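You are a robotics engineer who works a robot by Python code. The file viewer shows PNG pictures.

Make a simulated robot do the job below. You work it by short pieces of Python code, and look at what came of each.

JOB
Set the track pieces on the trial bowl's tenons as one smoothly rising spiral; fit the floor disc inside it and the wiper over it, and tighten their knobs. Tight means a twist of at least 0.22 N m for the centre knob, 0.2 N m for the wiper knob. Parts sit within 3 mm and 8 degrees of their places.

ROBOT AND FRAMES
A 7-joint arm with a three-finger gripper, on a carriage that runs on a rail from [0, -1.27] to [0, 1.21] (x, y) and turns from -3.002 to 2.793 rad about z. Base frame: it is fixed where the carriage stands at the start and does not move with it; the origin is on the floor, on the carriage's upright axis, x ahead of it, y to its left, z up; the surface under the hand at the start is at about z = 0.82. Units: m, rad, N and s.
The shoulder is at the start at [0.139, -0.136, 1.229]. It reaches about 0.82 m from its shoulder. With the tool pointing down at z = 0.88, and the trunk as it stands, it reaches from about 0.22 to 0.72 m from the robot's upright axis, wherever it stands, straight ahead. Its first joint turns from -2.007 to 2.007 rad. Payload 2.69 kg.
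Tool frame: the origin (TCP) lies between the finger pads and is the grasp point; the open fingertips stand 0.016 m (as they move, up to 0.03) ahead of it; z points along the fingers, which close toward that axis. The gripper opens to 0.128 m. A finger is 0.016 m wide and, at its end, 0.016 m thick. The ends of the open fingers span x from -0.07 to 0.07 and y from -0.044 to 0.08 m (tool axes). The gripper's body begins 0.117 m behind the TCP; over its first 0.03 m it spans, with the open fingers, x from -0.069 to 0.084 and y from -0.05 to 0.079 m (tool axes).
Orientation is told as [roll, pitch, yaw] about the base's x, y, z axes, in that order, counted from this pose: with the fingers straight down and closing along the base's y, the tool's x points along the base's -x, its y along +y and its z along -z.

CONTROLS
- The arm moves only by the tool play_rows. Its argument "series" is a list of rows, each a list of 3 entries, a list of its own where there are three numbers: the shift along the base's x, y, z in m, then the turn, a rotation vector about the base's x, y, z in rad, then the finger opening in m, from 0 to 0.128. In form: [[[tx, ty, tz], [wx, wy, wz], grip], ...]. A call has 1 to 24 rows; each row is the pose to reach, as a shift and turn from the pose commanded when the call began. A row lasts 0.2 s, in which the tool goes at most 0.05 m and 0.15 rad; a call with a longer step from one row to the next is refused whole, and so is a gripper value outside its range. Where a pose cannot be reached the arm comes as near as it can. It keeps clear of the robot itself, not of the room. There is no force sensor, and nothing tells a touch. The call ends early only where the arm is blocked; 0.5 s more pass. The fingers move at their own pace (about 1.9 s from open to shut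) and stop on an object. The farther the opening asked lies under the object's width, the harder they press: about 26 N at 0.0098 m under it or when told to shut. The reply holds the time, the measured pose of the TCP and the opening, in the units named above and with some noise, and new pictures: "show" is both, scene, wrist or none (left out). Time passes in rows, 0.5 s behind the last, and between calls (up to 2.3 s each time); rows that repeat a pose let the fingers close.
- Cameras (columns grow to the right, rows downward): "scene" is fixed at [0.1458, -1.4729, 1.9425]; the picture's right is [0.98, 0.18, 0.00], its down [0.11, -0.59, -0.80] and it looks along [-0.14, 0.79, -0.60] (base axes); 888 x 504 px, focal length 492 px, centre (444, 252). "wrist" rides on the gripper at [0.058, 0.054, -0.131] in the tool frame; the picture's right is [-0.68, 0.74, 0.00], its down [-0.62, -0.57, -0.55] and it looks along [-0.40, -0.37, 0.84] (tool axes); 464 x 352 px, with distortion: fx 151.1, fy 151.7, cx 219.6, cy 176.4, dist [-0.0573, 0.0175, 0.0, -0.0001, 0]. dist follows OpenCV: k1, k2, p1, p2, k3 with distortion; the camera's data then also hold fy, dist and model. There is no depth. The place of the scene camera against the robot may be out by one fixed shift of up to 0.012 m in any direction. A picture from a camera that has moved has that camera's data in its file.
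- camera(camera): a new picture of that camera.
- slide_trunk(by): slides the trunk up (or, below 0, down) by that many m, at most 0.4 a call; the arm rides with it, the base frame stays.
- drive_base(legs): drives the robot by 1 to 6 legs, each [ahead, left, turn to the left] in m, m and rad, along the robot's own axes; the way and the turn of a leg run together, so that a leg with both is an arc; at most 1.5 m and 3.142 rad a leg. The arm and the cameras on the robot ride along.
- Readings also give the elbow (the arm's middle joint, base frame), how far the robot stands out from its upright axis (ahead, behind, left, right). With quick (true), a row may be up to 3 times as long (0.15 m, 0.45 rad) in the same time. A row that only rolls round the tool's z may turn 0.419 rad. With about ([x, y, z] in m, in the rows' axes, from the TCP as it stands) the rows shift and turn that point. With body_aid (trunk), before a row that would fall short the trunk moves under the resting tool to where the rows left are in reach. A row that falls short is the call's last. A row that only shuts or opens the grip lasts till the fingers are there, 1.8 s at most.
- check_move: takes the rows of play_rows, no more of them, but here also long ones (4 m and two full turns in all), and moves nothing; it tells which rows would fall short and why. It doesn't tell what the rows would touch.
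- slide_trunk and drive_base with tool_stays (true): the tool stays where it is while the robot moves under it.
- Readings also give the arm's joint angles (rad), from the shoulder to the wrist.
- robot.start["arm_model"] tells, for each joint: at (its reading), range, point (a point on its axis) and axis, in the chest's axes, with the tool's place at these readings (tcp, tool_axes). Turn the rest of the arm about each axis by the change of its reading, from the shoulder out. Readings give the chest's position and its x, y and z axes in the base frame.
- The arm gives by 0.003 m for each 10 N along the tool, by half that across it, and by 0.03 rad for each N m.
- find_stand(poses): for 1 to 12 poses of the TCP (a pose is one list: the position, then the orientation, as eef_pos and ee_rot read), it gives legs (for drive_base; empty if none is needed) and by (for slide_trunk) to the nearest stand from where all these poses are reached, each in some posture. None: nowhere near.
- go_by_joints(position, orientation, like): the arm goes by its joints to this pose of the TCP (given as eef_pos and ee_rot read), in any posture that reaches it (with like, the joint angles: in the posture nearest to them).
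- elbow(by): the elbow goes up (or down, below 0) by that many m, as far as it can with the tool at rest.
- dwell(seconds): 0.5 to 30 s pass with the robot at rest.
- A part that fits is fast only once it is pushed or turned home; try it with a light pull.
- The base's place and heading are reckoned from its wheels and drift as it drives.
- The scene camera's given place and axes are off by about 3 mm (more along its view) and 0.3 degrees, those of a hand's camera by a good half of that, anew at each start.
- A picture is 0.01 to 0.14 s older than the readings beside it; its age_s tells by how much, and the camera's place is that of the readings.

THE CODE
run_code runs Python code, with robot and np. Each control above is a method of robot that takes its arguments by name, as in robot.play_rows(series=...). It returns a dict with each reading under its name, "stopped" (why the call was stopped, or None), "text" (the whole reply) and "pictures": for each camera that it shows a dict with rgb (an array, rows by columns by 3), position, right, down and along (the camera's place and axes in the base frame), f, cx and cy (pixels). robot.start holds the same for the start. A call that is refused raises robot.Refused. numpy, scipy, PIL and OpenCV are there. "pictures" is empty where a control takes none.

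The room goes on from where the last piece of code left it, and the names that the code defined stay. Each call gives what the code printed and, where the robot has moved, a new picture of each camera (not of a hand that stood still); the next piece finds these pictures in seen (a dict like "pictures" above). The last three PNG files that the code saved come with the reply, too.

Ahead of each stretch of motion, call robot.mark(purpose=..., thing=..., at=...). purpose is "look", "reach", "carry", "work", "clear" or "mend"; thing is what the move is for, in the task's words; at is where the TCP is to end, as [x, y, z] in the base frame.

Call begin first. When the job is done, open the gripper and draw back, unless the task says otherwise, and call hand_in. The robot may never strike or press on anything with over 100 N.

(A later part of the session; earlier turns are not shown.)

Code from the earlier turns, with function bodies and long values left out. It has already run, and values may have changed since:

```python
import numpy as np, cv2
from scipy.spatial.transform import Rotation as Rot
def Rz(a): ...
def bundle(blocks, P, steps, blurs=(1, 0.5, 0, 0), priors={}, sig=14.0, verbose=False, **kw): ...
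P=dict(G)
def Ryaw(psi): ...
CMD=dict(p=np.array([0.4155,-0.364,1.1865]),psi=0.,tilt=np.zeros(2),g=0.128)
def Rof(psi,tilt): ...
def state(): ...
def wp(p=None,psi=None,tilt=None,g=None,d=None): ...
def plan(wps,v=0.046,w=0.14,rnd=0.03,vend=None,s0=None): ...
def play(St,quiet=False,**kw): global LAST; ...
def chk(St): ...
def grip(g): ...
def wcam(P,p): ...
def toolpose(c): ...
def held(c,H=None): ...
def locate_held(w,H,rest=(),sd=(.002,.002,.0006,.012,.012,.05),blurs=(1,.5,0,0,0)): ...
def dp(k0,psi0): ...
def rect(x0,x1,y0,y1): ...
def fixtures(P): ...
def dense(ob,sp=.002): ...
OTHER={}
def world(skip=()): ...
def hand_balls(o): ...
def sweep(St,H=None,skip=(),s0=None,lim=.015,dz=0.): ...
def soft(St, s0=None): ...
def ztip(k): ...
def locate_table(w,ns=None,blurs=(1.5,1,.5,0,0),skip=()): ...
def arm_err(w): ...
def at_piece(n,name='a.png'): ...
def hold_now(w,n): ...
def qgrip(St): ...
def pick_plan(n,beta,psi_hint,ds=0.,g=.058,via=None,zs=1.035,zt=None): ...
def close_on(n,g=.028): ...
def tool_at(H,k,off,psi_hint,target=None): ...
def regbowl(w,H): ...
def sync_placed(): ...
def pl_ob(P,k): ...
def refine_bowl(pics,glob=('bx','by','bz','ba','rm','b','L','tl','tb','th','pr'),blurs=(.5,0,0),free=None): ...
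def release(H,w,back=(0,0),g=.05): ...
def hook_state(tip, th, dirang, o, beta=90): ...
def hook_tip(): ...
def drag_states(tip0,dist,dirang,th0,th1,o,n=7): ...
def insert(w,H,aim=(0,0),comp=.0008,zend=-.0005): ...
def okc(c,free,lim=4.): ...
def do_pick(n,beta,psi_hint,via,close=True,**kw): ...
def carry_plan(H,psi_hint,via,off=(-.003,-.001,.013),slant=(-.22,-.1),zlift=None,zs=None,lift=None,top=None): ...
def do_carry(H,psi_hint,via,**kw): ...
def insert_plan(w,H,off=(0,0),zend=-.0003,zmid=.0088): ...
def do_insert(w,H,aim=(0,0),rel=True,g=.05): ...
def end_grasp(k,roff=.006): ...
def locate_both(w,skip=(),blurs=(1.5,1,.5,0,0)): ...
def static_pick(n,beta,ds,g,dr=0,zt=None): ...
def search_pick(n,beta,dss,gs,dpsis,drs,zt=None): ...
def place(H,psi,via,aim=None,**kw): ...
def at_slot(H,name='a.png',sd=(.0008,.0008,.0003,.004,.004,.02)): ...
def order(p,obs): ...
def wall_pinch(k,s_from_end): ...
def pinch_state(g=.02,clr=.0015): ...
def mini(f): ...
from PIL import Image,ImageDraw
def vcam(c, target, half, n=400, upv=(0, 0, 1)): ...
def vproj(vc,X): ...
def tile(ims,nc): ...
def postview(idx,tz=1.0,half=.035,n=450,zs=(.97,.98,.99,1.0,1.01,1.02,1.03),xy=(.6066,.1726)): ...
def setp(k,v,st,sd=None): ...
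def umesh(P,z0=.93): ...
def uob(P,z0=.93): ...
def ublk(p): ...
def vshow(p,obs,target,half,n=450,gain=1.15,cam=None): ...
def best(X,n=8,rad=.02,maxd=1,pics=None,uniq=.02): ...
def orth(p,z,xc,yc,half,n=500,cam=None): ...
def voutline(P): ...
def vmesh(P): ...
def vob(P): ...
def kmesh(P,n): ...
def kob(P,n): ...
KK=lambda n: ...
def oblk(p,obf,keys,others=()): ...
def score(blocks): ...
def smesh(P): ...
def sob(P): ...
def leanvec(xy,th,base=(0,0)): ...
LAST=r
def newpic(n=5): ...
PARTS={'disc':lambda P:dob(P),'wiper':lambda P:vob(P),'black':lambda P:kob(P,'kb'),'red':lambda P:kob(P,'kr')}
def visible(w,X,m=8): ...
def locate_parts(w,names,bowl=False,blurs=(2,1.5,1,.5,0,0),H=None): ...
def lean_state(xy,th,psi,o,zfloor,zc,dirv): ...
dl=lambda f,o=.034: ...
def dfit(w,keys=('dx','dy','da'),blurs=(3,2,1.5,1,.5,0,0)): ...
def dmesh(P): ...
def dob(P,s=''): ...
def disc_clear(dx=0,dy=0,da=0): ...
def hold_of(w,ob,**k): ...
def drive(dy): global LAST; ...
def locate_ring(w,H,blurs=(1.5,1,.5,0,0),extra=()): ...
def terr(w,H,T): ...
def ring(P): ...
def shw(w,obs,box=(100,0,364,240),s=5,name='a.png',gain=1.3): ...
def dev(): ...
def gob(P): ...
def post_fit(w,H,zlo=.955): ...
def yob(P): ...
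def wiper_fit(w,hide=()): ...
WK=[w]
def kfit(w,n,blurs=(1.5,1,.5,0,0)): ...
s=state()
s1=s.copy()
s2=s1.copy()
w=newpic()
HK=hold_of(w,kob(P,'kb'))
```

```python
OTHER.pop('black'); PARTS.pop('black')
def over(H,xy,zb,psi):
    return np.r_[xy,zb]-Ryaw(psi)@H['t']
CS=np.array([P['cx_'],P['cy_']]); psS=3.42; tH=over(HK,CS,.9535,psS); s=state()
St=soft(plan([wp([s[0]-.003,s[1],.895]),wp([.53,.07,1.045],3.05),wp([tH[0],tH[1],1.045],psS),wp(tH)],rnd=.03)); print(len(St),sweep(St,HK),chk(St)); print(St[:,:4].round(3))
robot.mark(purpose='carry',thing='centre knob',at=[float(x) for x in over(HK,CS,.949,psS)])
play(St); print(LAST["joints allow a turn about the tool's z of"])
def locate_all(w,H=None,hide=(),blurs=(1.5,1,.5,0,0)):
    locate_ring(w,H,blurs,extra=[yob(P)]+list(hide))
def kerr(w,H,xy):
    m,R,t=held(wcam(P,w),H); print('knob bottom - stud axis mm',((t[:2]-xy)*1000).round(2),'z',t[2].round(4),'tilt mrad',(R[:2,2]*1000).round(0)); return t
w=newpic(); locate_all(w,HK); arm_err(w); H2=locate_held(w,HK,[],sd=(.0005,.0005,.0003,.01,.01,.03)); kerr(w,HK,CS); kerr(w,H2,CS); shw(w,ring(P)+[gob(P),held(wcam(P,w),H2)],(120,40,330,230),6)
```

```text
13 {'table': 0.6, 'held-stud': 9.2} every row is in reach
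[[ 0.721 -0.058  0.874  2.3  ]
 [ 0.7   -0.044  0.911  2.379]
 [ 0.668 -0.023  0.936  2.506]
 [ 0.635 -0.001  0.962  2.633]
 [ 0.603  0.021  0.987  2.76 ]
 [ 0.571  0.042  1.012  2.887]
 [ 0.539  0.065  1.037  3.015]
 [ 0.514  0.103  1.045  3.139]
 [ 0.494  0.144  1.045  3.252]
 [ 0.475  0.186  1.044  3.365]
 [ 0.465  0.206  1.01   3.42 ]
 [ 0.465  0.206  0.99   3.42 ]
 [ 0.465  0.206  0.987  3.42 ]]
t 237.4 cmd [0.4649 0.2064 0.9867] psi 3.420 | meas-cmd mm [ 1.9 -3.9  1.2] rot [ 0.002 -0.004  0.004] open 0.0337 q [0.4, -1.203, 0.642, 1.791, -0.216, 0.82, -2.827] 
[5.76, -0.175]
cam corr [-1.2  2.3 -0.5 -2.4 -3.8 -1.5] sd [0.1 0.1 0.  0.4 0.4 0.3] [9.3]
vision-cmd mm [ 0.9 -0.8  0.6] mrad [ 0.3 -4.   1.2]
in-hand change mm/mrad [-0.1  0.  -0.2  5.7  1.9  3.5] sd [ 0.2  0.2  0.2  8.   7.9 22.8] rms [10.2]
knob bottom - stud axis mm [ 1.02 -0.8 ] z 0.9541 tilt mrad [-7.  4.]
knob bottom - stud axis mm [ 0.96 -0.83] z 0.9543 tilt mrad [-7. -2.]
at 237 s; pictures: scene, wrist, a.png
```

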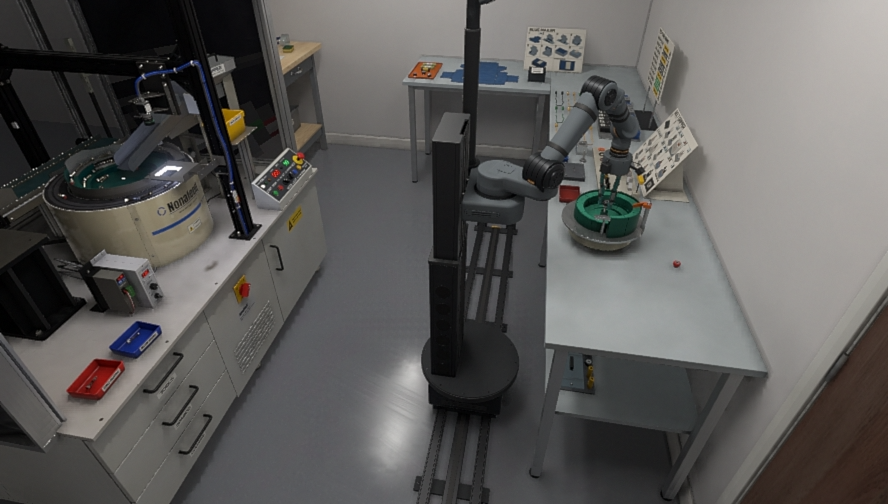

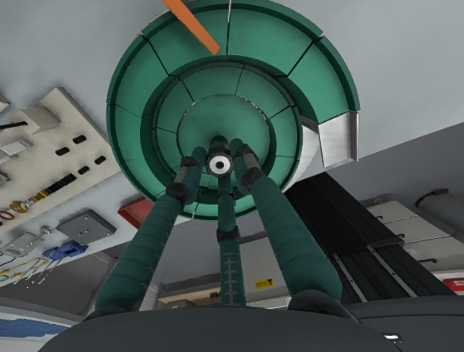

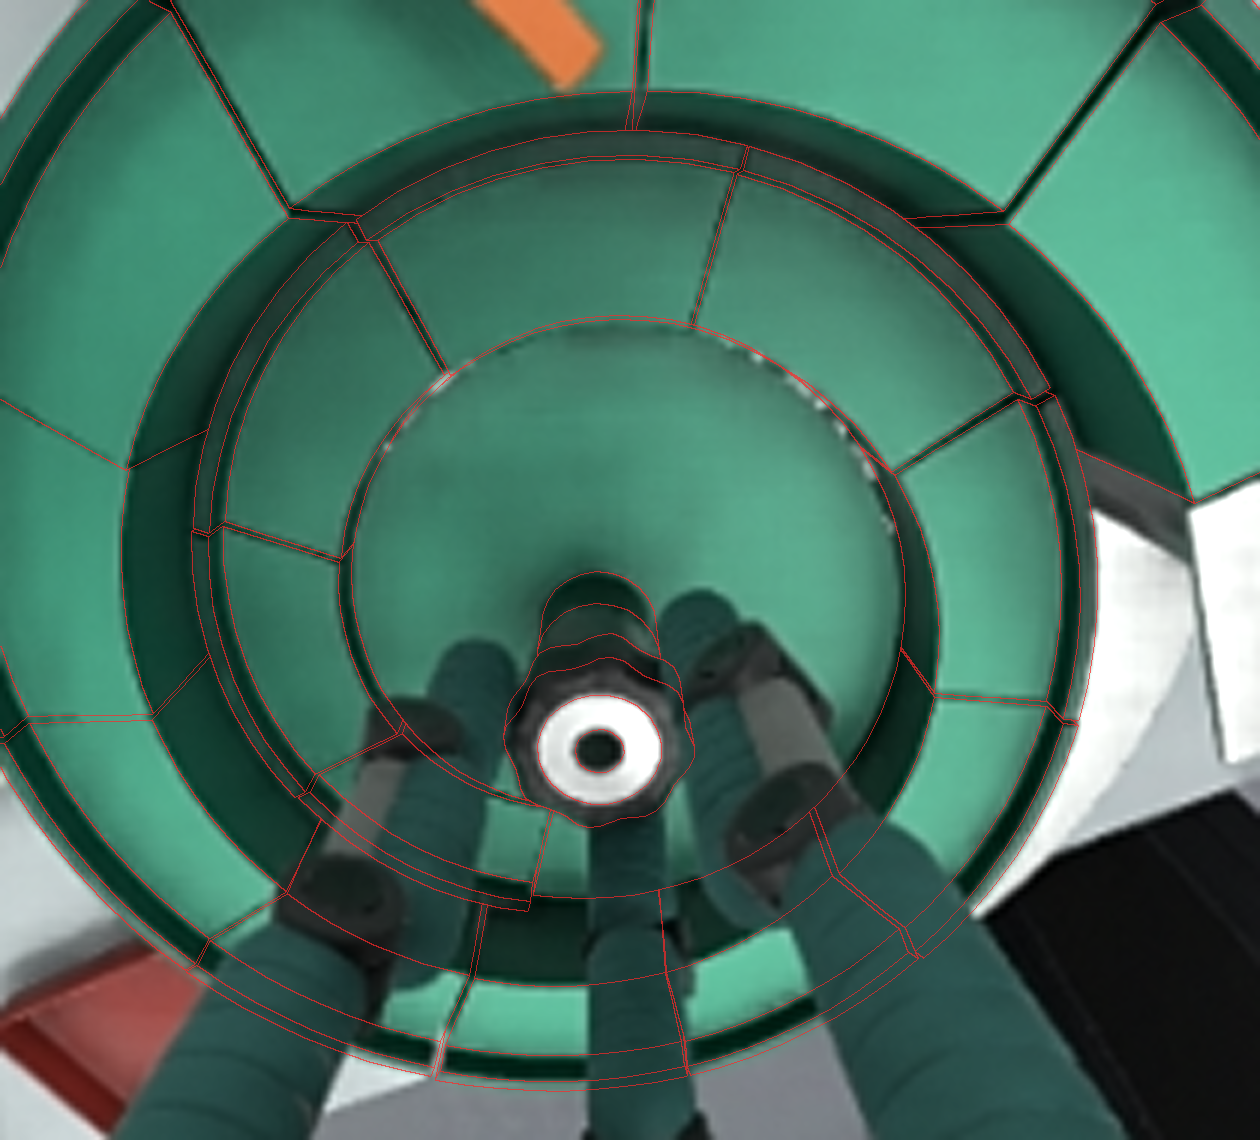

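```python
d0,a0=dev(); a=state(); b=a.copy(); b[:2]+=[-.001+.00015,.0009]; b[5]+=.004; b1=b.copy(); b1[2]-=.003; b2=b.copy(); b2[2]-=.0085
play([b1,b2]); d,an=dev(); print((d-d0).round(1),(an-a0).round(1))
w=newpic(); locate_all(w,HK); arm_err(w); H2=locate_held(w,HK,[],sd=(.0005,.0005,.001,.02,.02,.03)); kerr(w,HK,CS); kerr(w,H2,CS)
c=wcam(P,w); tgt=[*CS,.955]
Image.fromarray(tile([vshow(w,[],tgt,.035,700,1.4),vshow(w,[gob(P),held(c,H2)],tgt,.035,700,1.4)],2)).save('a.png')
```

```text
t 238.1 cmd [0.4641 0.2073 0.9782] psi 3.420 | meas-cmd mm [ 1.3 -3.5  1.6] rot [ 0.002 -0.006  0.002] open 0.0337 q [0.4, -1.21, 0.661, 1.794, -0.209, 0.794, -2.815] 
[-0.5  0.4  0.4] [-0.6 -2.1 -2. ]
cam corr [-1.3  1.5  0.9 -2.8 -3.1 -2.3] sd [0.1 0.1 0.  0.4 0.4 0.3] [9.]
vision-cmd mm [ 0.3 -0.4  1.2] mrad [-1.  -8.1 -0. ]
in-hand change mm/mrad [-0.1  0.1 -0.6 10.3 -4.8  3.5] sd [ 0.3  0.3  0.4 11.6 12.7 22. ] rms [9.9]
knob bottom - stud axis mm [-0.41  0.48] z 0.9462 tilt mrad [-7.  5.]
knob bottom - stud axis mm [-0.46  0.39] z 0.9468 tilt mrad [ 1. -3.]
at 238 s; pictures: scene, wrist, a.png
```

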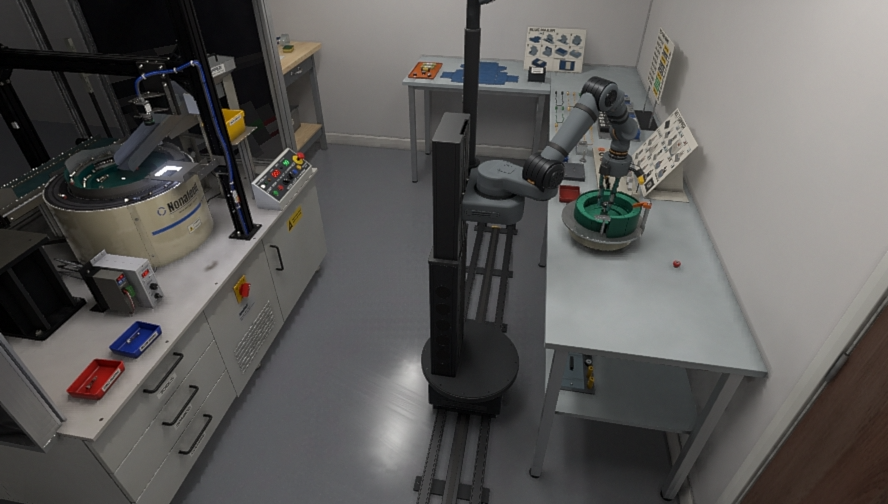

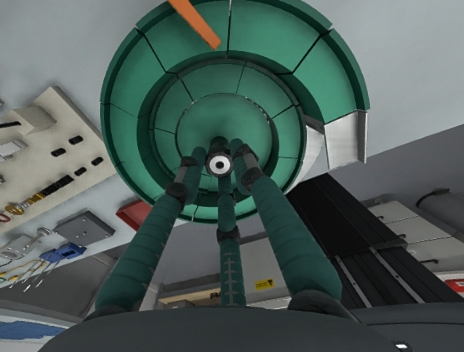

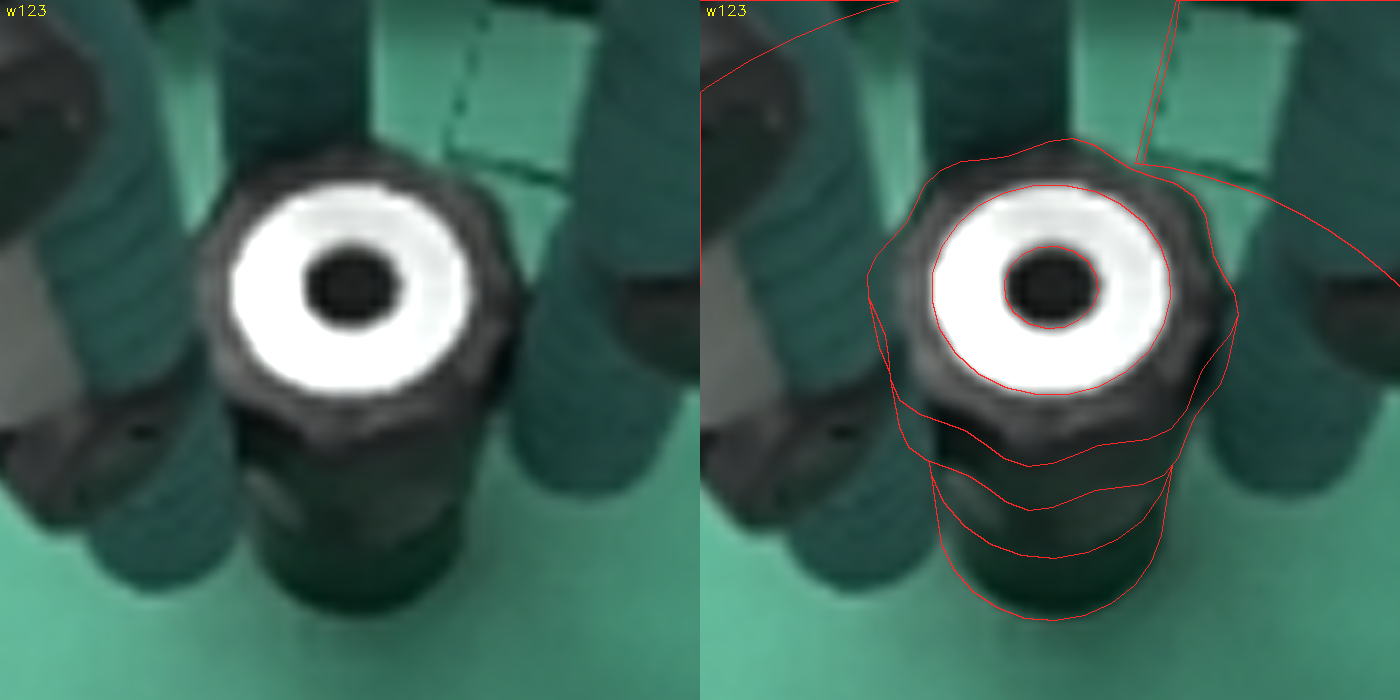

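```python
a=state(); b=a.copy(); b[2]-=.004; b[:2]+=[.0002,-.0002]; play([b]); d,an=dev(); print((d-d0).round(1),(an-a0).round(1))
w=newpic(); locate_all(w,HK); arm_err(w); H2=locate_held(w,HK,[],sd=(.0005,.0005,.001,.02,.02,.03)); t_=kerr(w,HK,CS); kerr(w,H2,CS)
```

```text
t 238.7 cmd [0.4643 0.2071 0.9742] psi 3.420 | meas-cmd mm [ 0.7 -2.5  2.1] rot [ 0.002 -0.008  0.002] open 0.0337 q [0.401, -1.213, 0.67, 1.799, -0.206, 0.778, -2.808] 
[-1.1  1.4  0.9] [ 0. -4. -2.]
cam corr [-1.   2.  -0.9 -2.3 -1.4 -0.5] sd [0.1 0.1 0.  0.5 0.4 0.4] [13.5]
vision-cmd mm [-0.2 -0.4  2.1] mrad [ 0.6 -7.3  2.2]
in-hand change mm/mrad [ 0.   0.1 -0.5  8.2  1.6 12.1] sd [ 0.3  0.3  0.4 11.6 11.9 24.6] rms [9.8]
knob bottom - stud axis mm [-0.72  0.28] z 0.9431 tilt mrad [-6.  4.]
knob bottom - stud axis mm [-0.67  0.22] z 0.9435 tilt mrad [-5. -5.]
at 239 s; pictures: scene, wrist
```

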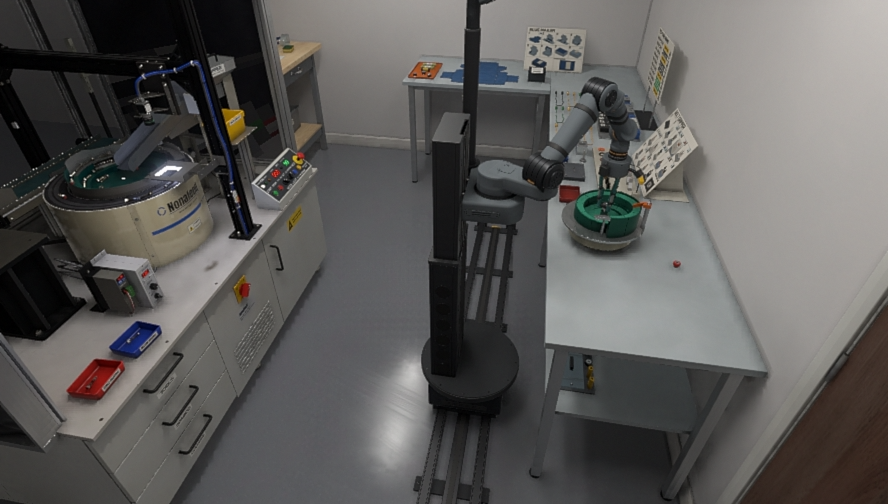

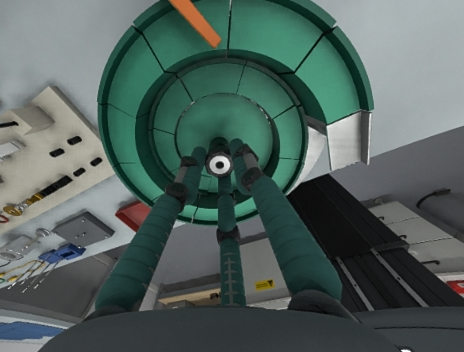

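```python
a=state(); b=a.copy(); b[2]-=.003; play([b]); d,an=dev(); print((d-d0).round(1),(an-a0).round(1))
w=newpic(); locate_all(w,HK); arm_err(w); H2=locate_held(w,HK,[],sd=(.0005,.0005,.001,.02,.02,.03)); t_=kerr(w,HK,CS); kerr(w,H2,CS)
```

```text
t 239.3 cmd [0.4643 0.2071 0.9712] psi 3.420 | meas-cmd mm [ 0.6 -2.5  3.2] rot [ 0.002 -0.008  0.002] open 0.0337 q [0.405, -1.213, 0.677, 1.799, -0.201, 0.771, -2.81] 
[-1.2  1.4  2. ] [ 0. -4. -2.]
cam corr [-1.2  0.7  0.8 -0.6 -2.8 -2. ] sd [0.1 0.1 0.  0.3 0.3 0.3] [9.2]
vision-cmd mm [ 0.  -0.7  1.9] mrad [ 1.3 -7.7 -0.7]
in-hand change mm/mrad [ 0.   0.1 -0.4  9.4  2.3  2.3] sd [ 0.3  0.3  0.4 11.1 11.6 24.4] rms [10.]
knob bottom - stud axis mm [-0.49  0.01] z 0.9399 tilt mrad [-6.  3.]
knob bottom - stud axis mm [-0.46 -0.04] z 0.9403 tilt mrad [-6. -7.]
at 239 s; pictures: scene, wrist
```

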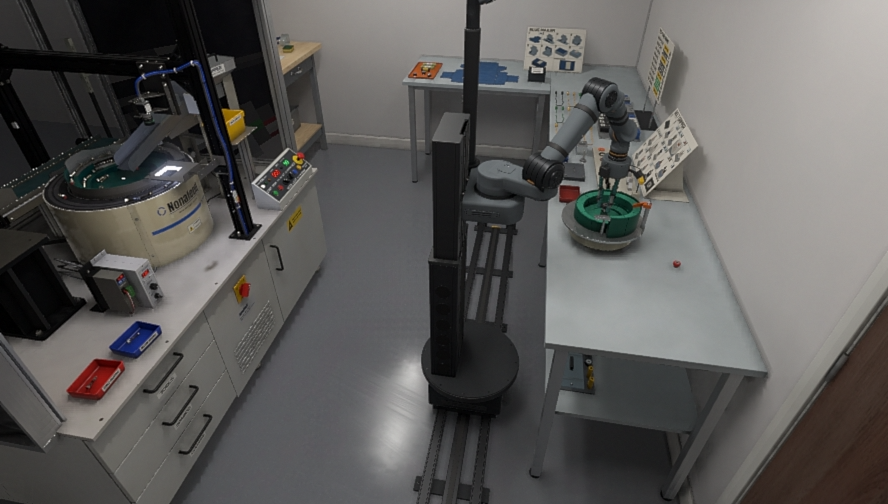

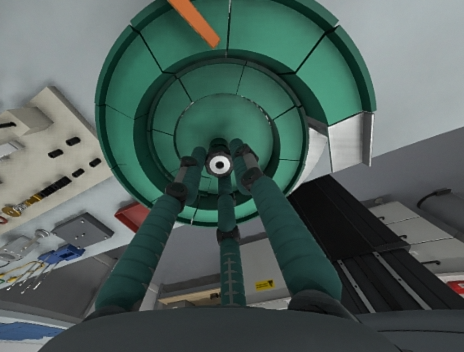

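```python
a=state(); b=a.copy(); b[2]-=.0055; play([b]); d,an=dev(); print((d-d0).round(1),(an-a0).round(1))
w=newpic(); locate_all(w,HK); arm_err(w); H2=locate_held(w,HK,[],sd=(.0005,.0005,.001,.02,.02,.03)); t_=kerr(w,HK,CS); kerr(w,H2,CS)
```

```text
t 239.8 cmd [0.4643 0.2071 0.9657] psi 3.420 | meas-cmd mm [ 1.4 -3.4  4.8] rot [ 0.002 -0.006  0.002] open 0.0337 q [0.4, -1.21, 0.688, 1.794, -0.201, 0.766, -2.808] 
[-0.4  0.5  3.6] [-0.6 -2.1 -2. ]
cam corr [-1.5  1.9  0.9 -0.7 -3.  -1.9] sd [0.1 0.1 0.  0.3 0.3 0.3] [9.4]
vision-cmd mm [-0.1 -0.1  4.4] mrad [-0.2 -7.7  0.7]
in-hand change mm/mrad [-0.   0.  -0.3  8.1  0.2  7.6] sd [ 0.3  0.3  0.4 11.1 12.1 24.4] rms [9.9]
knob bottom - stud axis mm [-0.67  0.61] z 0.9369 tilt mrad [-6.  4.]
knob bottom - stud axis mm [-0.71  0.56] z 0.9372 tilt mrad [-4. -3.]
at 240 s; pictures: scene, wrist
```

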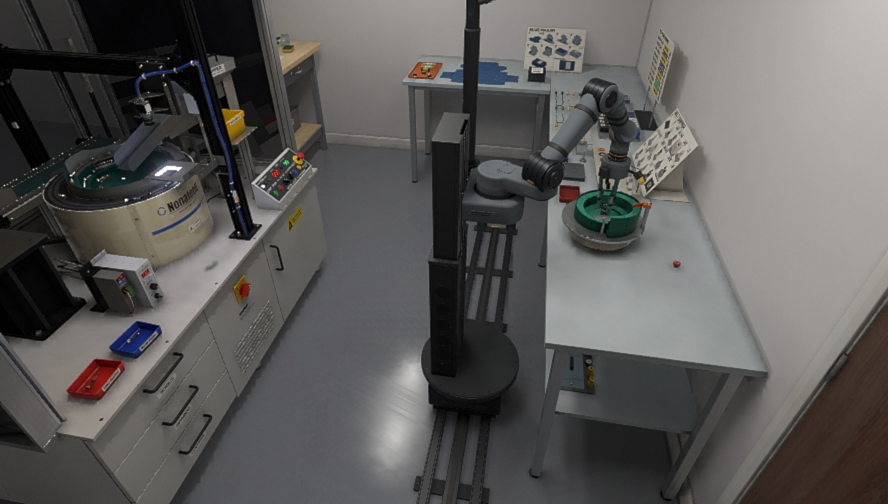

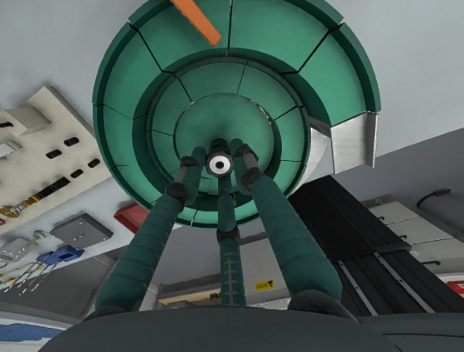

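```python
KLOG=[]
def kmeas(H,xy,n='kb',post=False):
    w=newpic(); locate_all(w,H,blurs=(1,.5,0,0)); Rt,tt=toolpose(wcam(P,w)); s=w['cmd']; dr=Rot.from_matrix(Rt@Rof(s[3],s[4:6]).T).as_rotvec()
    H2=locate_held(w,H,[],sd=(.0005,.0005,.0007,.015,.015,.08)); t=kerr(w,H2,xy); d,an=dev()
    print('vision-cmd',((tt-s[:3])*1000).round(1),(dr*1000).round(1),'| readings',d.round(1),an.round(1),'open',LAST['opening']); KLOG.append((n,s.copy(),tt,dr,t,an)); return w,H2
def turn_rows(dpsi,ecc,pitch,g=None,step=.41,dz0=0,dxy=(0,0)):
    s0=state(); n=int(np.ceil(abs(dpsi)/step+.5)); sp=np.ones(n); sp[0]=.6; sp[-1]=.7; f=np.cumsum(sp)/sp.sum()
    while (np.diff(np.r_[0,f])*abs(dpsi)).max()>step: n+=1; sp=np.ones(n); sp[0]=.6; sp[-1]=.7; f=np.cumsum(sp)/sp.sum()
    c=s0[:2]+(Ryaw(s0[3])@np.r_[ecc,0])[:2]; St=[]
    for i,u in enumerate(f):
        s=s0.copy(); s[3]+=dpsi*u; k=min(1,(i+1)/3); s[:2]=c-(Ryaw(s[3])@np.r_[ecc,0])[:2]+np.array(dxy)*k; s[2]+=pitch*dpsi*u/2/np.pi+dz0*k
        if g is not None: s[6]=g
        St.append(s)
    return np.array(St)
robot.mark(purpose='work',thing='centre knob',at=[float(x) for x in CMD['p']])
St=turn_rows(-3.0,HK['t'][:2],.00125,dxy=(.0004,-.0003)); print(St[:,:4].round(4))
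try: play(St)
except robot.Refused as e: print('REFUSED',e)
else: w,H2=kmeas(HK,CS)
```

```text
[[0.4642 0.2068 0.9656 3.2031]
 [0.464  0.2066 0.9656 2.8417]
 [0.4638 0.2066 0.9655 2.4802]
 [0.4635 0.2067 0.9654 2.1188]
 [0.4633 0.2069 0.9654 1.7573]
 [0.4631 0.2073 0.9653 1.3959]
 [0.4631 0.2076 0.9652 1.0345]
 [0.4632 0.2079 0.9651 0.673 ]
 [0.4633 0.2081 0.9651 0.42  ]]
t 242.0 cmd [0.4633 0.2081 0.9651] psi 0.420 | meas-cmd mm [ 1.  -2.4  5.1] rot [ 0.002 -0.     0.01 ] open 0.0337 q [0.429, -1.244, 0.7, 1.763, -0.202, 0.792, 0.178] 
cam corr [-1.   0.6 -0.3 -0.5  2.  -2. ] sd [0.1 0.1 0.  0.4 0.3 0.4] [9.8]
in-hand change mm/mrad [-0.   0.  -0.1  3.7  0.2 10.5] sd [ 0.3  0.3  0.5 11.  11.7 36.3] rms [7.2]
knob bottom - stud axis mm [ 0.56 -0.24] z 0.9362 tilt mrad [4. 3.]
vision-cmd [ 0.9 -0.6  4.2] [-3.3 -1.6  8.2] | readings [ 1.  -2.4  5.1] [ 1.5 -0.  10. ] open 0.0337
at 242 s; pictures: scene, wrist
```

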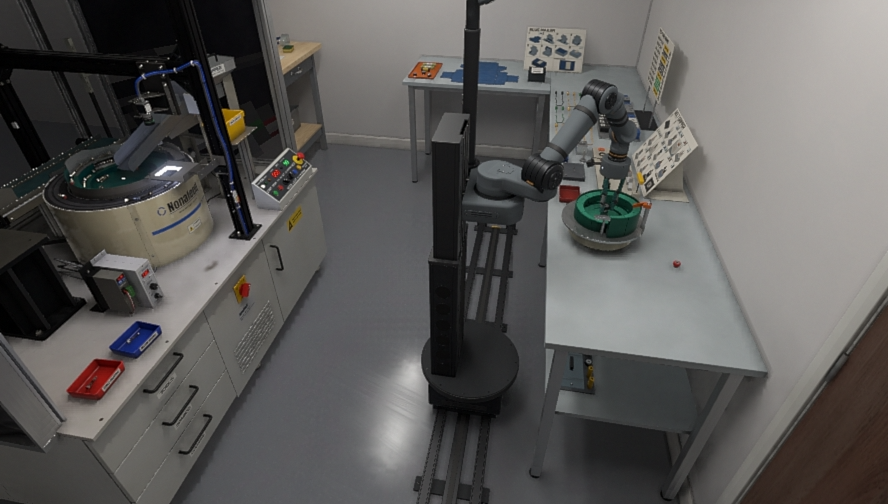

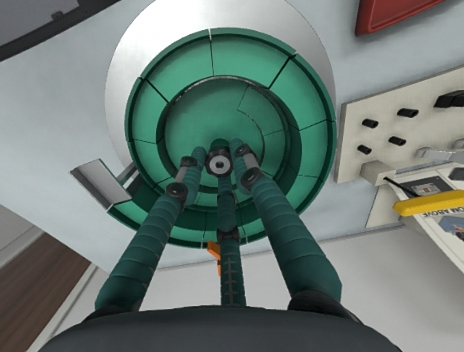

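```python
St=turn_rows(-2.68,HK['t'][:2],.00125,dz0=.0008); play(St); w,H2=kmeas(HK,CS); print(LAST["joints allow a turn about the tool's z of"])
```

```text
t 244.0 cmd [0.465  0.2072 0.9654] psi -2.260 | meas-cmd mm [ 0.7 -3.3  5.4] rot [ 0.003 -0.003  0.006] open 0.0337 q [0.497, -1.316, 0.737, 1.716, -0.206, 0.799, 2.868] 
cam corr [-1.8  0.  -0.2  4.7 -1.8  3.6] sd [0.1 0.1 0.  0.5 0.5 0.5] [13.5]
in-hand change mm/mrad [ 0.  -0.1 -0.4 14.6 -2.8 18.3] sd [ 0.3  0.2  0.4  8.9 10.7 34.5] rms [11.8]
knob bottom - stud axis mm [-0.34 -0.13] z 0.9362 tilt mrad [  9. -12.]
vision-cmd [-0.  -0.8  3.6] [ 6.8 -3.3  8. ] | readings [ 0.7 -3.3  5.4] [ 3.5 -2.9  6. ] open 0.0337
[0.175, -5.76]
at 244 s; pictures: scene, wrist
```

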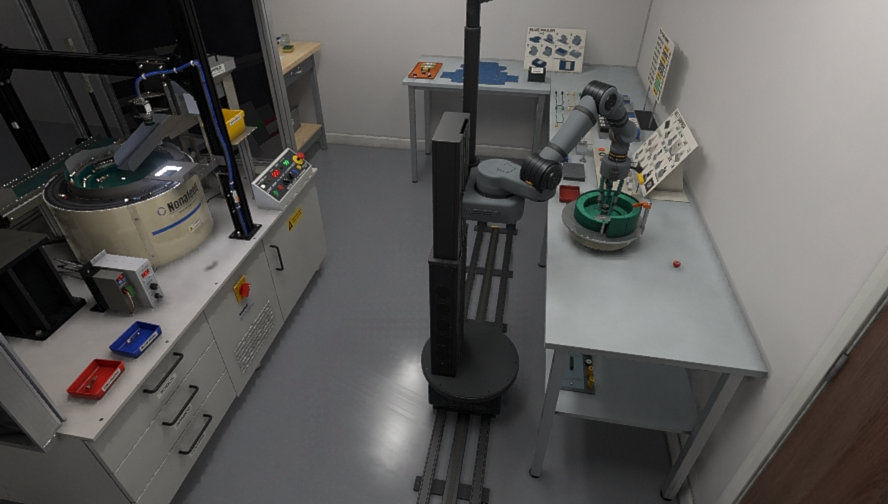

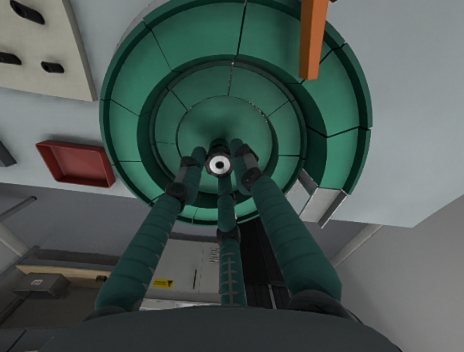

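```python
ECC=HK['t'][:2].copy()
def rewind(dpsi,xy,z,ecc,gopen):
    s0=state(); s1=s0.copy(); s1[6]=gopen; n=int(np.ceil(abs(dpsi)/.41+.35)); sp=np.ones(n); sp[-1]=.65; f=np.cumsum(sp)/sp.sum(); St=[s1]
    e=s1.copy(); e[3]+=dpsi; e[:2]=xy-(Ryaw(e[3])@np.r_[ecc,0])[:2]; e[2]=z
    for u in f: St.append(s1+(e-s1)*u)
    return np.array(St)
def kfree(n,xy,z0,a0=None):
    w=newpic(); kb_=(kmesh(P,n),np.eye(3),np.r_[xy,z0]); locate_all(w,None,hide=[kb_],blurs=(1,.5,0,0)); v=dict(w); v['mask']=w['fm'].copy(); best_=None
    fn=lambda P,full:(wcam(P,v),[(kmesh(P,n),Rz(P['ja']),np.array([P['jx'],P['jy'],P['jz']]))],1)
    for da in ((0,.26,.52) if a0 is None else (a0,)):
        Q=dict(P,jx=xy[0],jy=xy[1],jz=z0,ja=da); sd,r=bundle([(fn,['jx','jy','jz','ja'])],Q,dict(jx=.0003,jy=.0003,jz=.0005,ja=.03),blurs=(1,.5,0,0,0),priors=dict(jx=(xy[0],.0002),jy=(xy[1],.0002),jz=(z0,.003)))
        if best_ is None or r[0]<best_[0]: best_=(r[0],Q,sd)
    r,Q,sd=best_; ob=(kmesh(P,n),Rz(Q['ja']),np.array([Q['jx'],Q['jy'],Q['jz']])); Rt,tt=toolpose(wcam(P,w)); s=w['cmd']; dr=Rot.from_matrix(Rt@Rof(s[3],s[4:6]).T).as_rotvec()
    print('knob xy',((ob[2][:2]-xy)*1000).round(2),'z %.4f +-%.4f'%(Q['jz'],sd['jz']),'lobe angle %.3f'%(Q['ja']%(np.pi/4)),'rms',r,'| in tool',(Rt.T@(ob[2]-tt)*1000).round(2),'vision-cmd',((tt-s[:3])*1000).round(1),(dr*1000).round(1))
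    return w,ob
AX=CS+[-.0003,.0006]
St=rewind(7*np.pi/4,AX,.967,ECC,.044); print(len(St)); play(St)
w,ob=kfree('kb',CS,.936); Image.fromarray(tile([vshow(w,[],[*CS,.945],.035,700,1.4),vshow(w,[ob],[*CS,.945],.035,700,1.4)],2)).save('a.png')
```

```text
15
t 247.7 cmd [0.4645 0.2069 0.967 ] psi 3.238 | meas-cmd mm [-0.4 -3.2  2.7] rot [0.003 0.001 0.005] open 0.0437 q [0.408, -1.215, 0.688, 1.789, -0.197, 0.775, -2.641] 
cam corr [-0.5  1.4 -0.3 -2.  -2.9 -1.5] sd [0.1 0.1 0.  0.3 0.4 0.3] [9.5]
knob xy [-0.07  0.08] z 0.9376 +-0.0003 lobe angle 0.784 rms 9.5 | in tool [ 0.04 -0.71 31.78] vision-cmd [-0.2 -0.4  2.3] [ 0.7 -2.5  5.8]
at 248 s; pictures: scene, wrist, a.png
```

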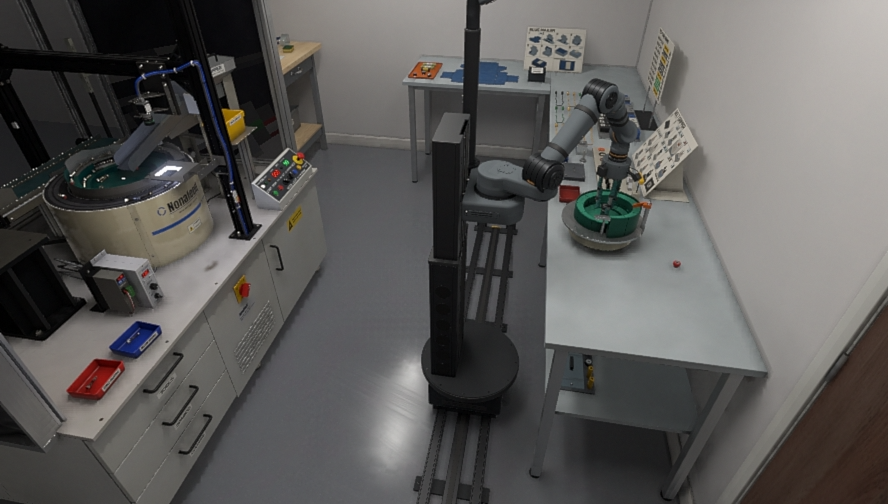

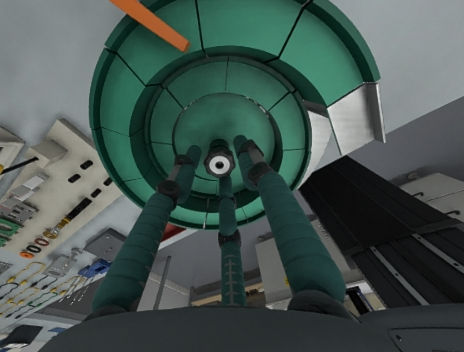

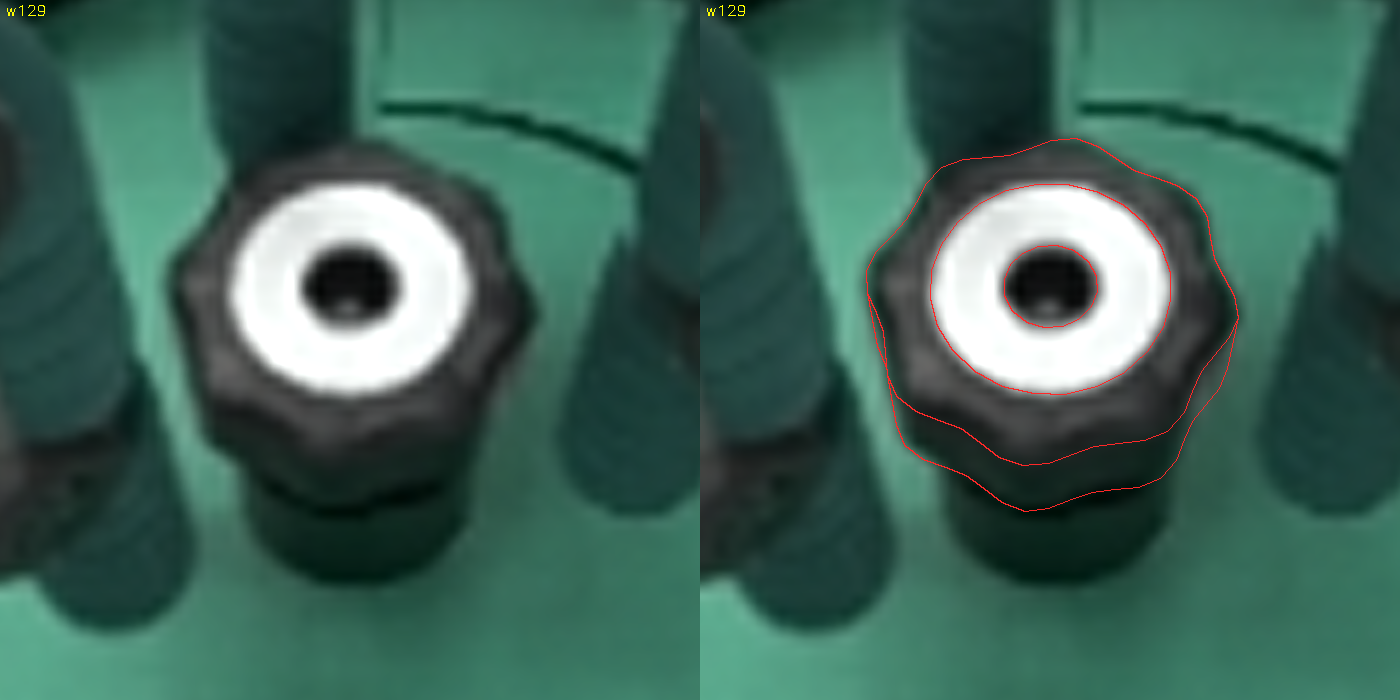

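```python
WF=[(w,ob)]
def stroke(dpsi,ecc,pitch,g,dz0=-.001):
    s=state(); s[6]=g; St=np.vstack([s,turn_rows(dpsi,ecc,pitch,g=g,dz0=dz0)]); play(St)
HK=hold_of(w,ob); HK['op']=.0337
stroke(-7*np.pi/4,ECC,.00125,.0275,-.0015); w,H2=kmeas(HK,CS)
```

```text
t 252.0 cmd [0.4649 0.2074 0.9644] psi -2.260 | meas-cmd mm [ 1.  -2.4  2.6] rot [ 0.    -0.004  0.   ] open 0.0336 q [0.508, -1.326, 0.742, 1.698, -0.209, 0.819, 2.866] 
cam corr [-1.5  1.1  0.1  0.9 -3.1 -4.6] sd [0.1 0.1 0.  0.4 0.4 0.4] [12.4]
in-hand change mm/mrad [-0.   0.1 -0.1  4.7 -1.5 -7.9] sd [ 0.3  0.2  0.4  9.6 10.6 28.9] rms [12.3]
knob bottom - stud axis mm [-0.04  0.15] z 0.9362 tilt mrad [ 7. -5.]
vision-cmd [-0.1 -0.7  3.5] [ 3.  -0.6 -3.4] | readings [ 1.  -2.4  2.6] [ 0. -4.  0.] open 0.0336
at 252 s; pictures: scene, wrist
```

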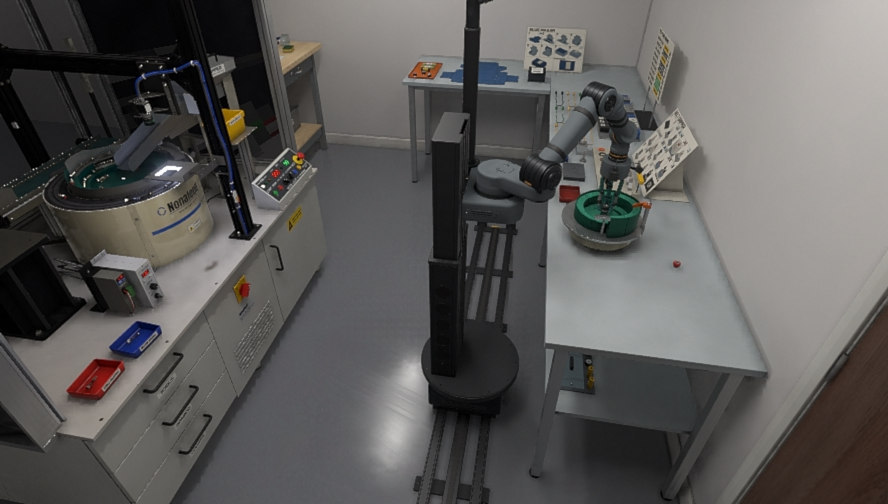

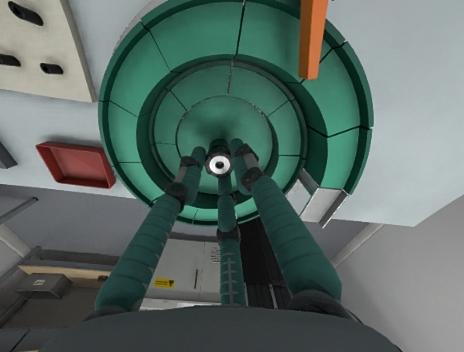

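```python
St=rewind(7*np.pi/4,AX,.9656,ECC,.044); play(St)
w,ob=kfree('kb',CS,.9363,0.); WF.append((w,ob))
Image.fromarray(tile([vshow(x,[],[*CS,.955],.02,600,1.2) for x,_ in WF],2)).save('a.png')
```

```text
t 255.6 cmd [0.4645 0.2069 0.9656] psi 3.238 | meas-cmd mm [ 1.6 -4.   1.9] rot [-0.002  0.003  0.007] open 0.0440 q [0.421, -1.229, 0.714, 1.773, -0.195, 0.77, -2.639] 
cam corr [-1.2  0.6 -0.1 -1.4 -3.4 -3.2] sd [0.1 0.1 0.  0.3 0.4 0.3] [9.4]
knob xy [-0.09  0.13] z 0.9364 +-0.0003 lobe angle 0.005 rms 9.8 | in tool [-0.39 -0.68 30.62] vision-cmd [ 0.3 -0.2  1.4] [-2.9  1.   5. ]
at 256 s; pictures: scene, wrist, a.png
```

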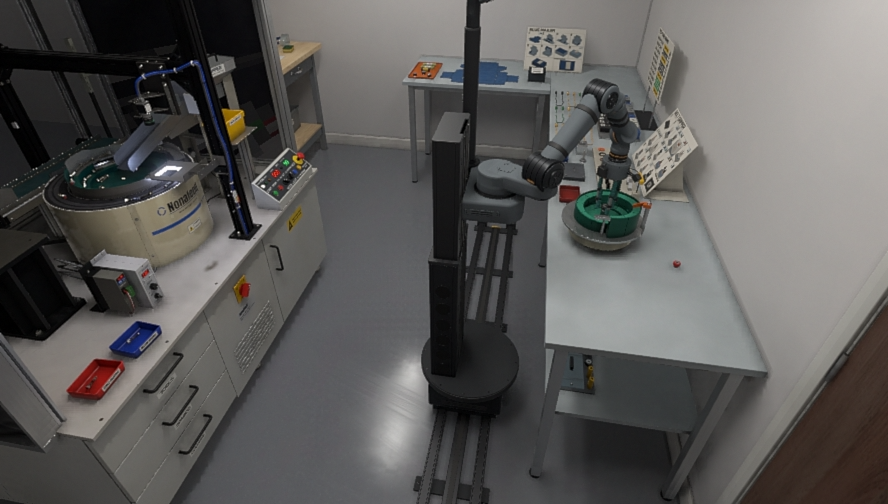

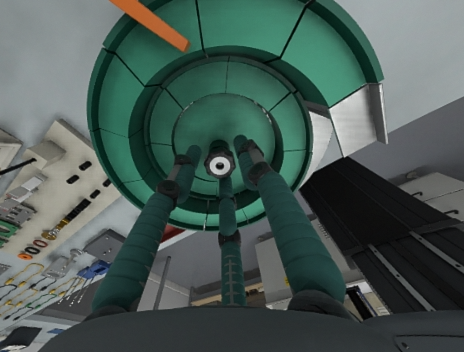

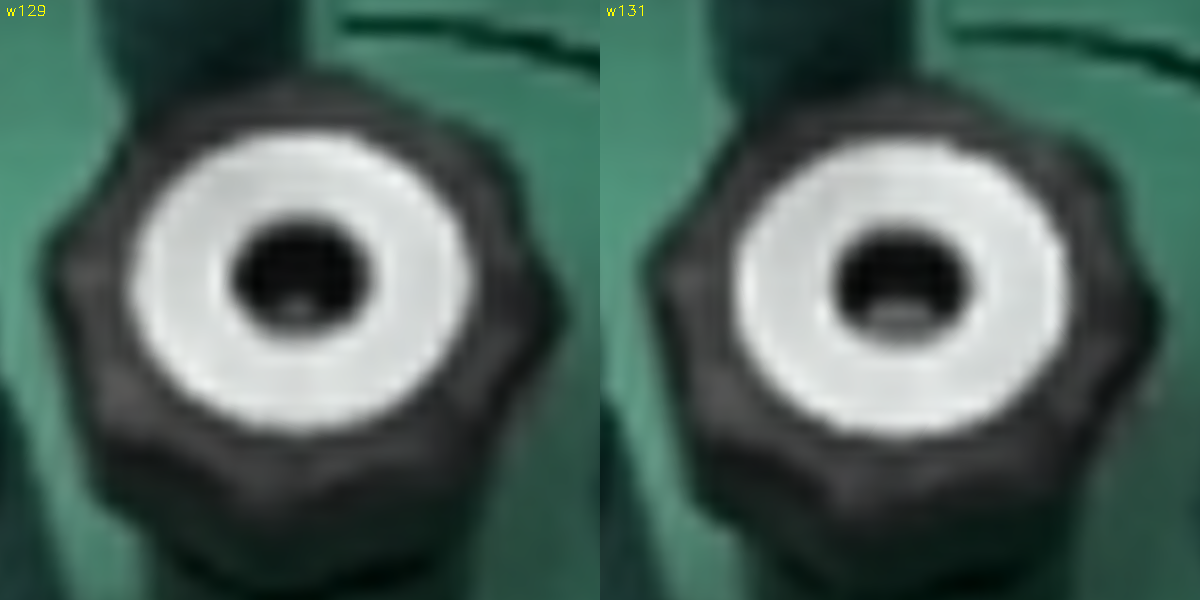

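```python
HK=hold_of(w,ob); HK['op']=.0337
stroke(-7*np.pi/4,ECC,.00125,.0295,-.0005); w,H2=kmeas(HK,CS); slip=Rot.from_matrix(HK['R'].T@H2['R']).as_rotvec()[2]; print('slip in hand',slip)
if abs(slip)<.06 and KLOG[-1][3][2]<.013:
    St=rewind(7*np.pi/4,AX,.9652,ECC,.044); play(St)
    w,ob=kfree('kb',CS,.9352,0.); WF.append((w,ob))
    Image.fromarray(tile([vshow(x,[],[*CS,.955],.02,500,1.2) for x,_ in WF],3)).save('a.png')
```

```text
t 259.7 cmd [0.4649 0.2074 0.964 ] psi -2.260 | meas-cmd mm [-0.7 -1.8  1.8] rot [ 0.002 -0.005  0.005] open 0.0343 q [0.529, -1.351, 0.761, 1.689, -0.206, 0.799, 2.871] 
cam corr [-1.   1.5 -0.8 -4.5 -1.1 -2.9] sd [0.1 0.1 0.  0.4 0.3 0.4] [8.6]
in-hand change mm/mrad [ 0.2  0.2  0.3  2.1 -9.5 27.2] sd [ 0.3  0.3  0.4 10.7  9.7 33.1] rms [13.8]
knob bottom - stud axis mm [-0.32  0.43] z 0.9348 tilt mrad [7. 0.]
vision-cmd [-0.4 -0.1  1.7] [-0.3 -3.   2.2] | readings [-0.7 -1.8  1.8] [ 1.6 -5.3  5. ] open 0.0343
slip in hand -0.027211862282061888
t 263.4 cmd [0.4645 0.2069 0.9652] psi 3.238 | meas-cmd mm [ 0.9 -3.9  1.1] rot [ 0.001 -0.002  0.011] open 0.0440 q [0.401, -1.206, 0.703, 1.803, -0.188, 0.74, -2.632] 
cam corr [-0.7  1.1  0.9 -1.  -2.6 -2.6] sd [0.1 0.1 0.  0.3 0.3 0.3] [9.8]
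knob xy [0.03 0.06] z 0.9355 +-0.0003 lobe angle 0.008 rms 11.9 | in tool [ 0.1  -0.76 31.49] vision-cmd [-0.2 -0.5  1.8] [ 2.  -4.5  7.2]
at 263 s; pictures: scene, wrist, a.png
```

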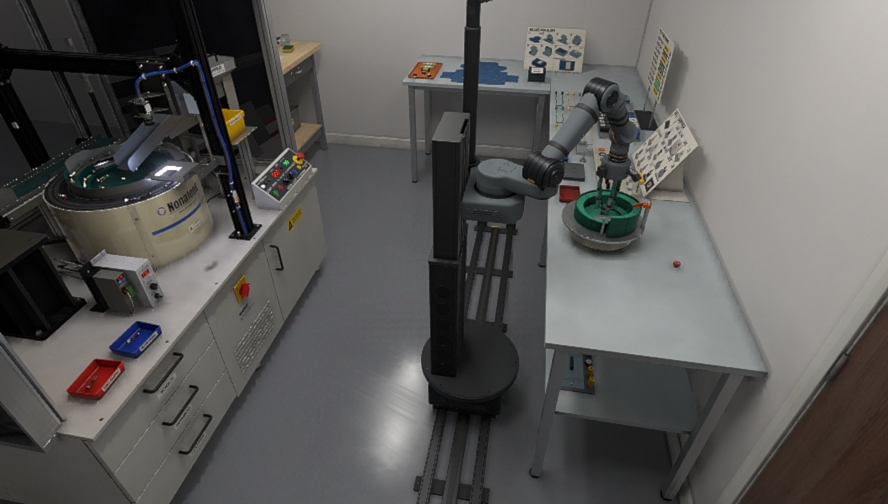

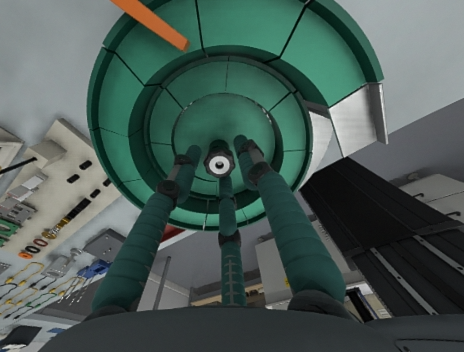

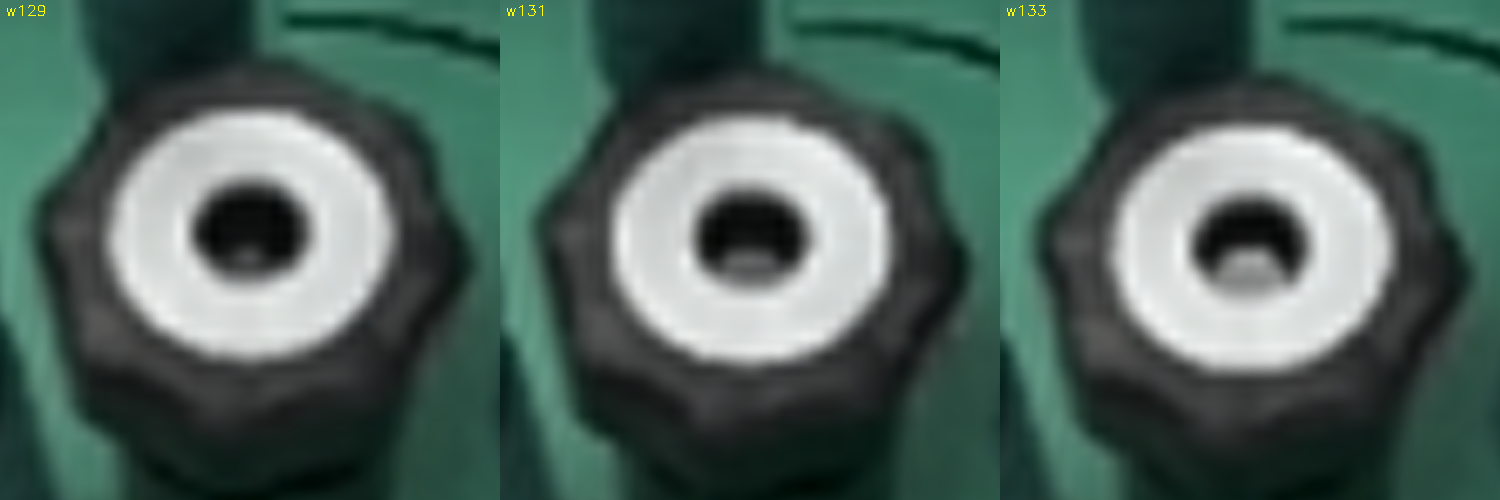

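```python
def kstate(n,xy,z0,H):
    w,ob=kfree(n,xy,z0); Rt,tt=toolpose(wcam(P,w)); Rh=Rt@H['R']; a=np.arctan2(ob[1][1,0],ob[1][0,0])-np.arctan2(Rh[1,0],Rh[0,0]); a=(a+np.pi/8)%(np.pi/4)-np.pi/8
    lag=Rot.from_matrix(Rt@Rof(w['cmd'][3],w['cmd'][4:6]).T).as_rotvec()[2]; print('  slip (mod 45 deg) %.3f lag vision %.1f readings %.1f open %.4f'%(a,lag*1000,dev()[1][2],LAST['opening'])); return w,ob,a,lag
HK=hold_of(w,ob); HK['op']=.0337
stroke(-2.75,ECC,.00125,.0295,-.0005); w,ob,sl,lag=kstate('kb',CS,.935,HK)
if abs(sl)<.06 and lag<.013:
    play(turn_rows(-(7*np.pi/4-2.75),ECC,.00125)); w,ob,sl,lag=kstate('kb',CS,.9344,HK)
```

```text
t 266.2 cmd [0.4632 0.2083 0.9642] psi 0.488 | meas-cmd mm [ 1.6 -3.3  2.6] rot [0.001 0.    0.003] open 0.0339 q [0.456, -1.272, 0.728, 1.754, -0.194, 0.768, 0.124] 
cam corr [-0.1  2.1 -1.5 -1.2  1.6 -3.5] sd [0.1 0.1 0.  0.4 0.3 0.4] [9.9]
knob xy [ 0.   -0.07] z 0.9342 +-0.0004 lobe angle 0.369 rms 7.5 | in tool [-0.15 -0.3  32.12] vision-cmd [ 0.9 -1.1  2.2] [ 0.1 -1.5  1.5]
  slip (mod 45 deg) -0.025 lag vision 1.5 readings 3.2 open 0.0339
t 268.1 cmd [0.4649 0.2074 0.9636] psi -2.260 | meas-cmd mm [ 0.2 -2.1  2.1] rot [ 0.006 -0.004  0.003] open 0.0339 q [0.51, -1.326, 0.754, 1.714, -0.194, 0.78, 2.868] 
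cam corr [ 0.1  1.9  0.4 -1.7  2.3 -6.8] sd [0.1 0.1 0.  0.4 0.3 0.4] [9.1]
knob xy [0.   0.34] z 0.9339 +-0.0003 lobe angle 0.769 rms 15.6 | in tool [-0.08 -0.15 31.81] vision-cmd [-0.3 -0.1  2.1] [ 3.4  2.5 -3.8]
  slip (mod 45 deg) -0.014 lag vision -3.8 readings 3.0 open 0.0339
at 268 s; pictures: scene, wrist
```

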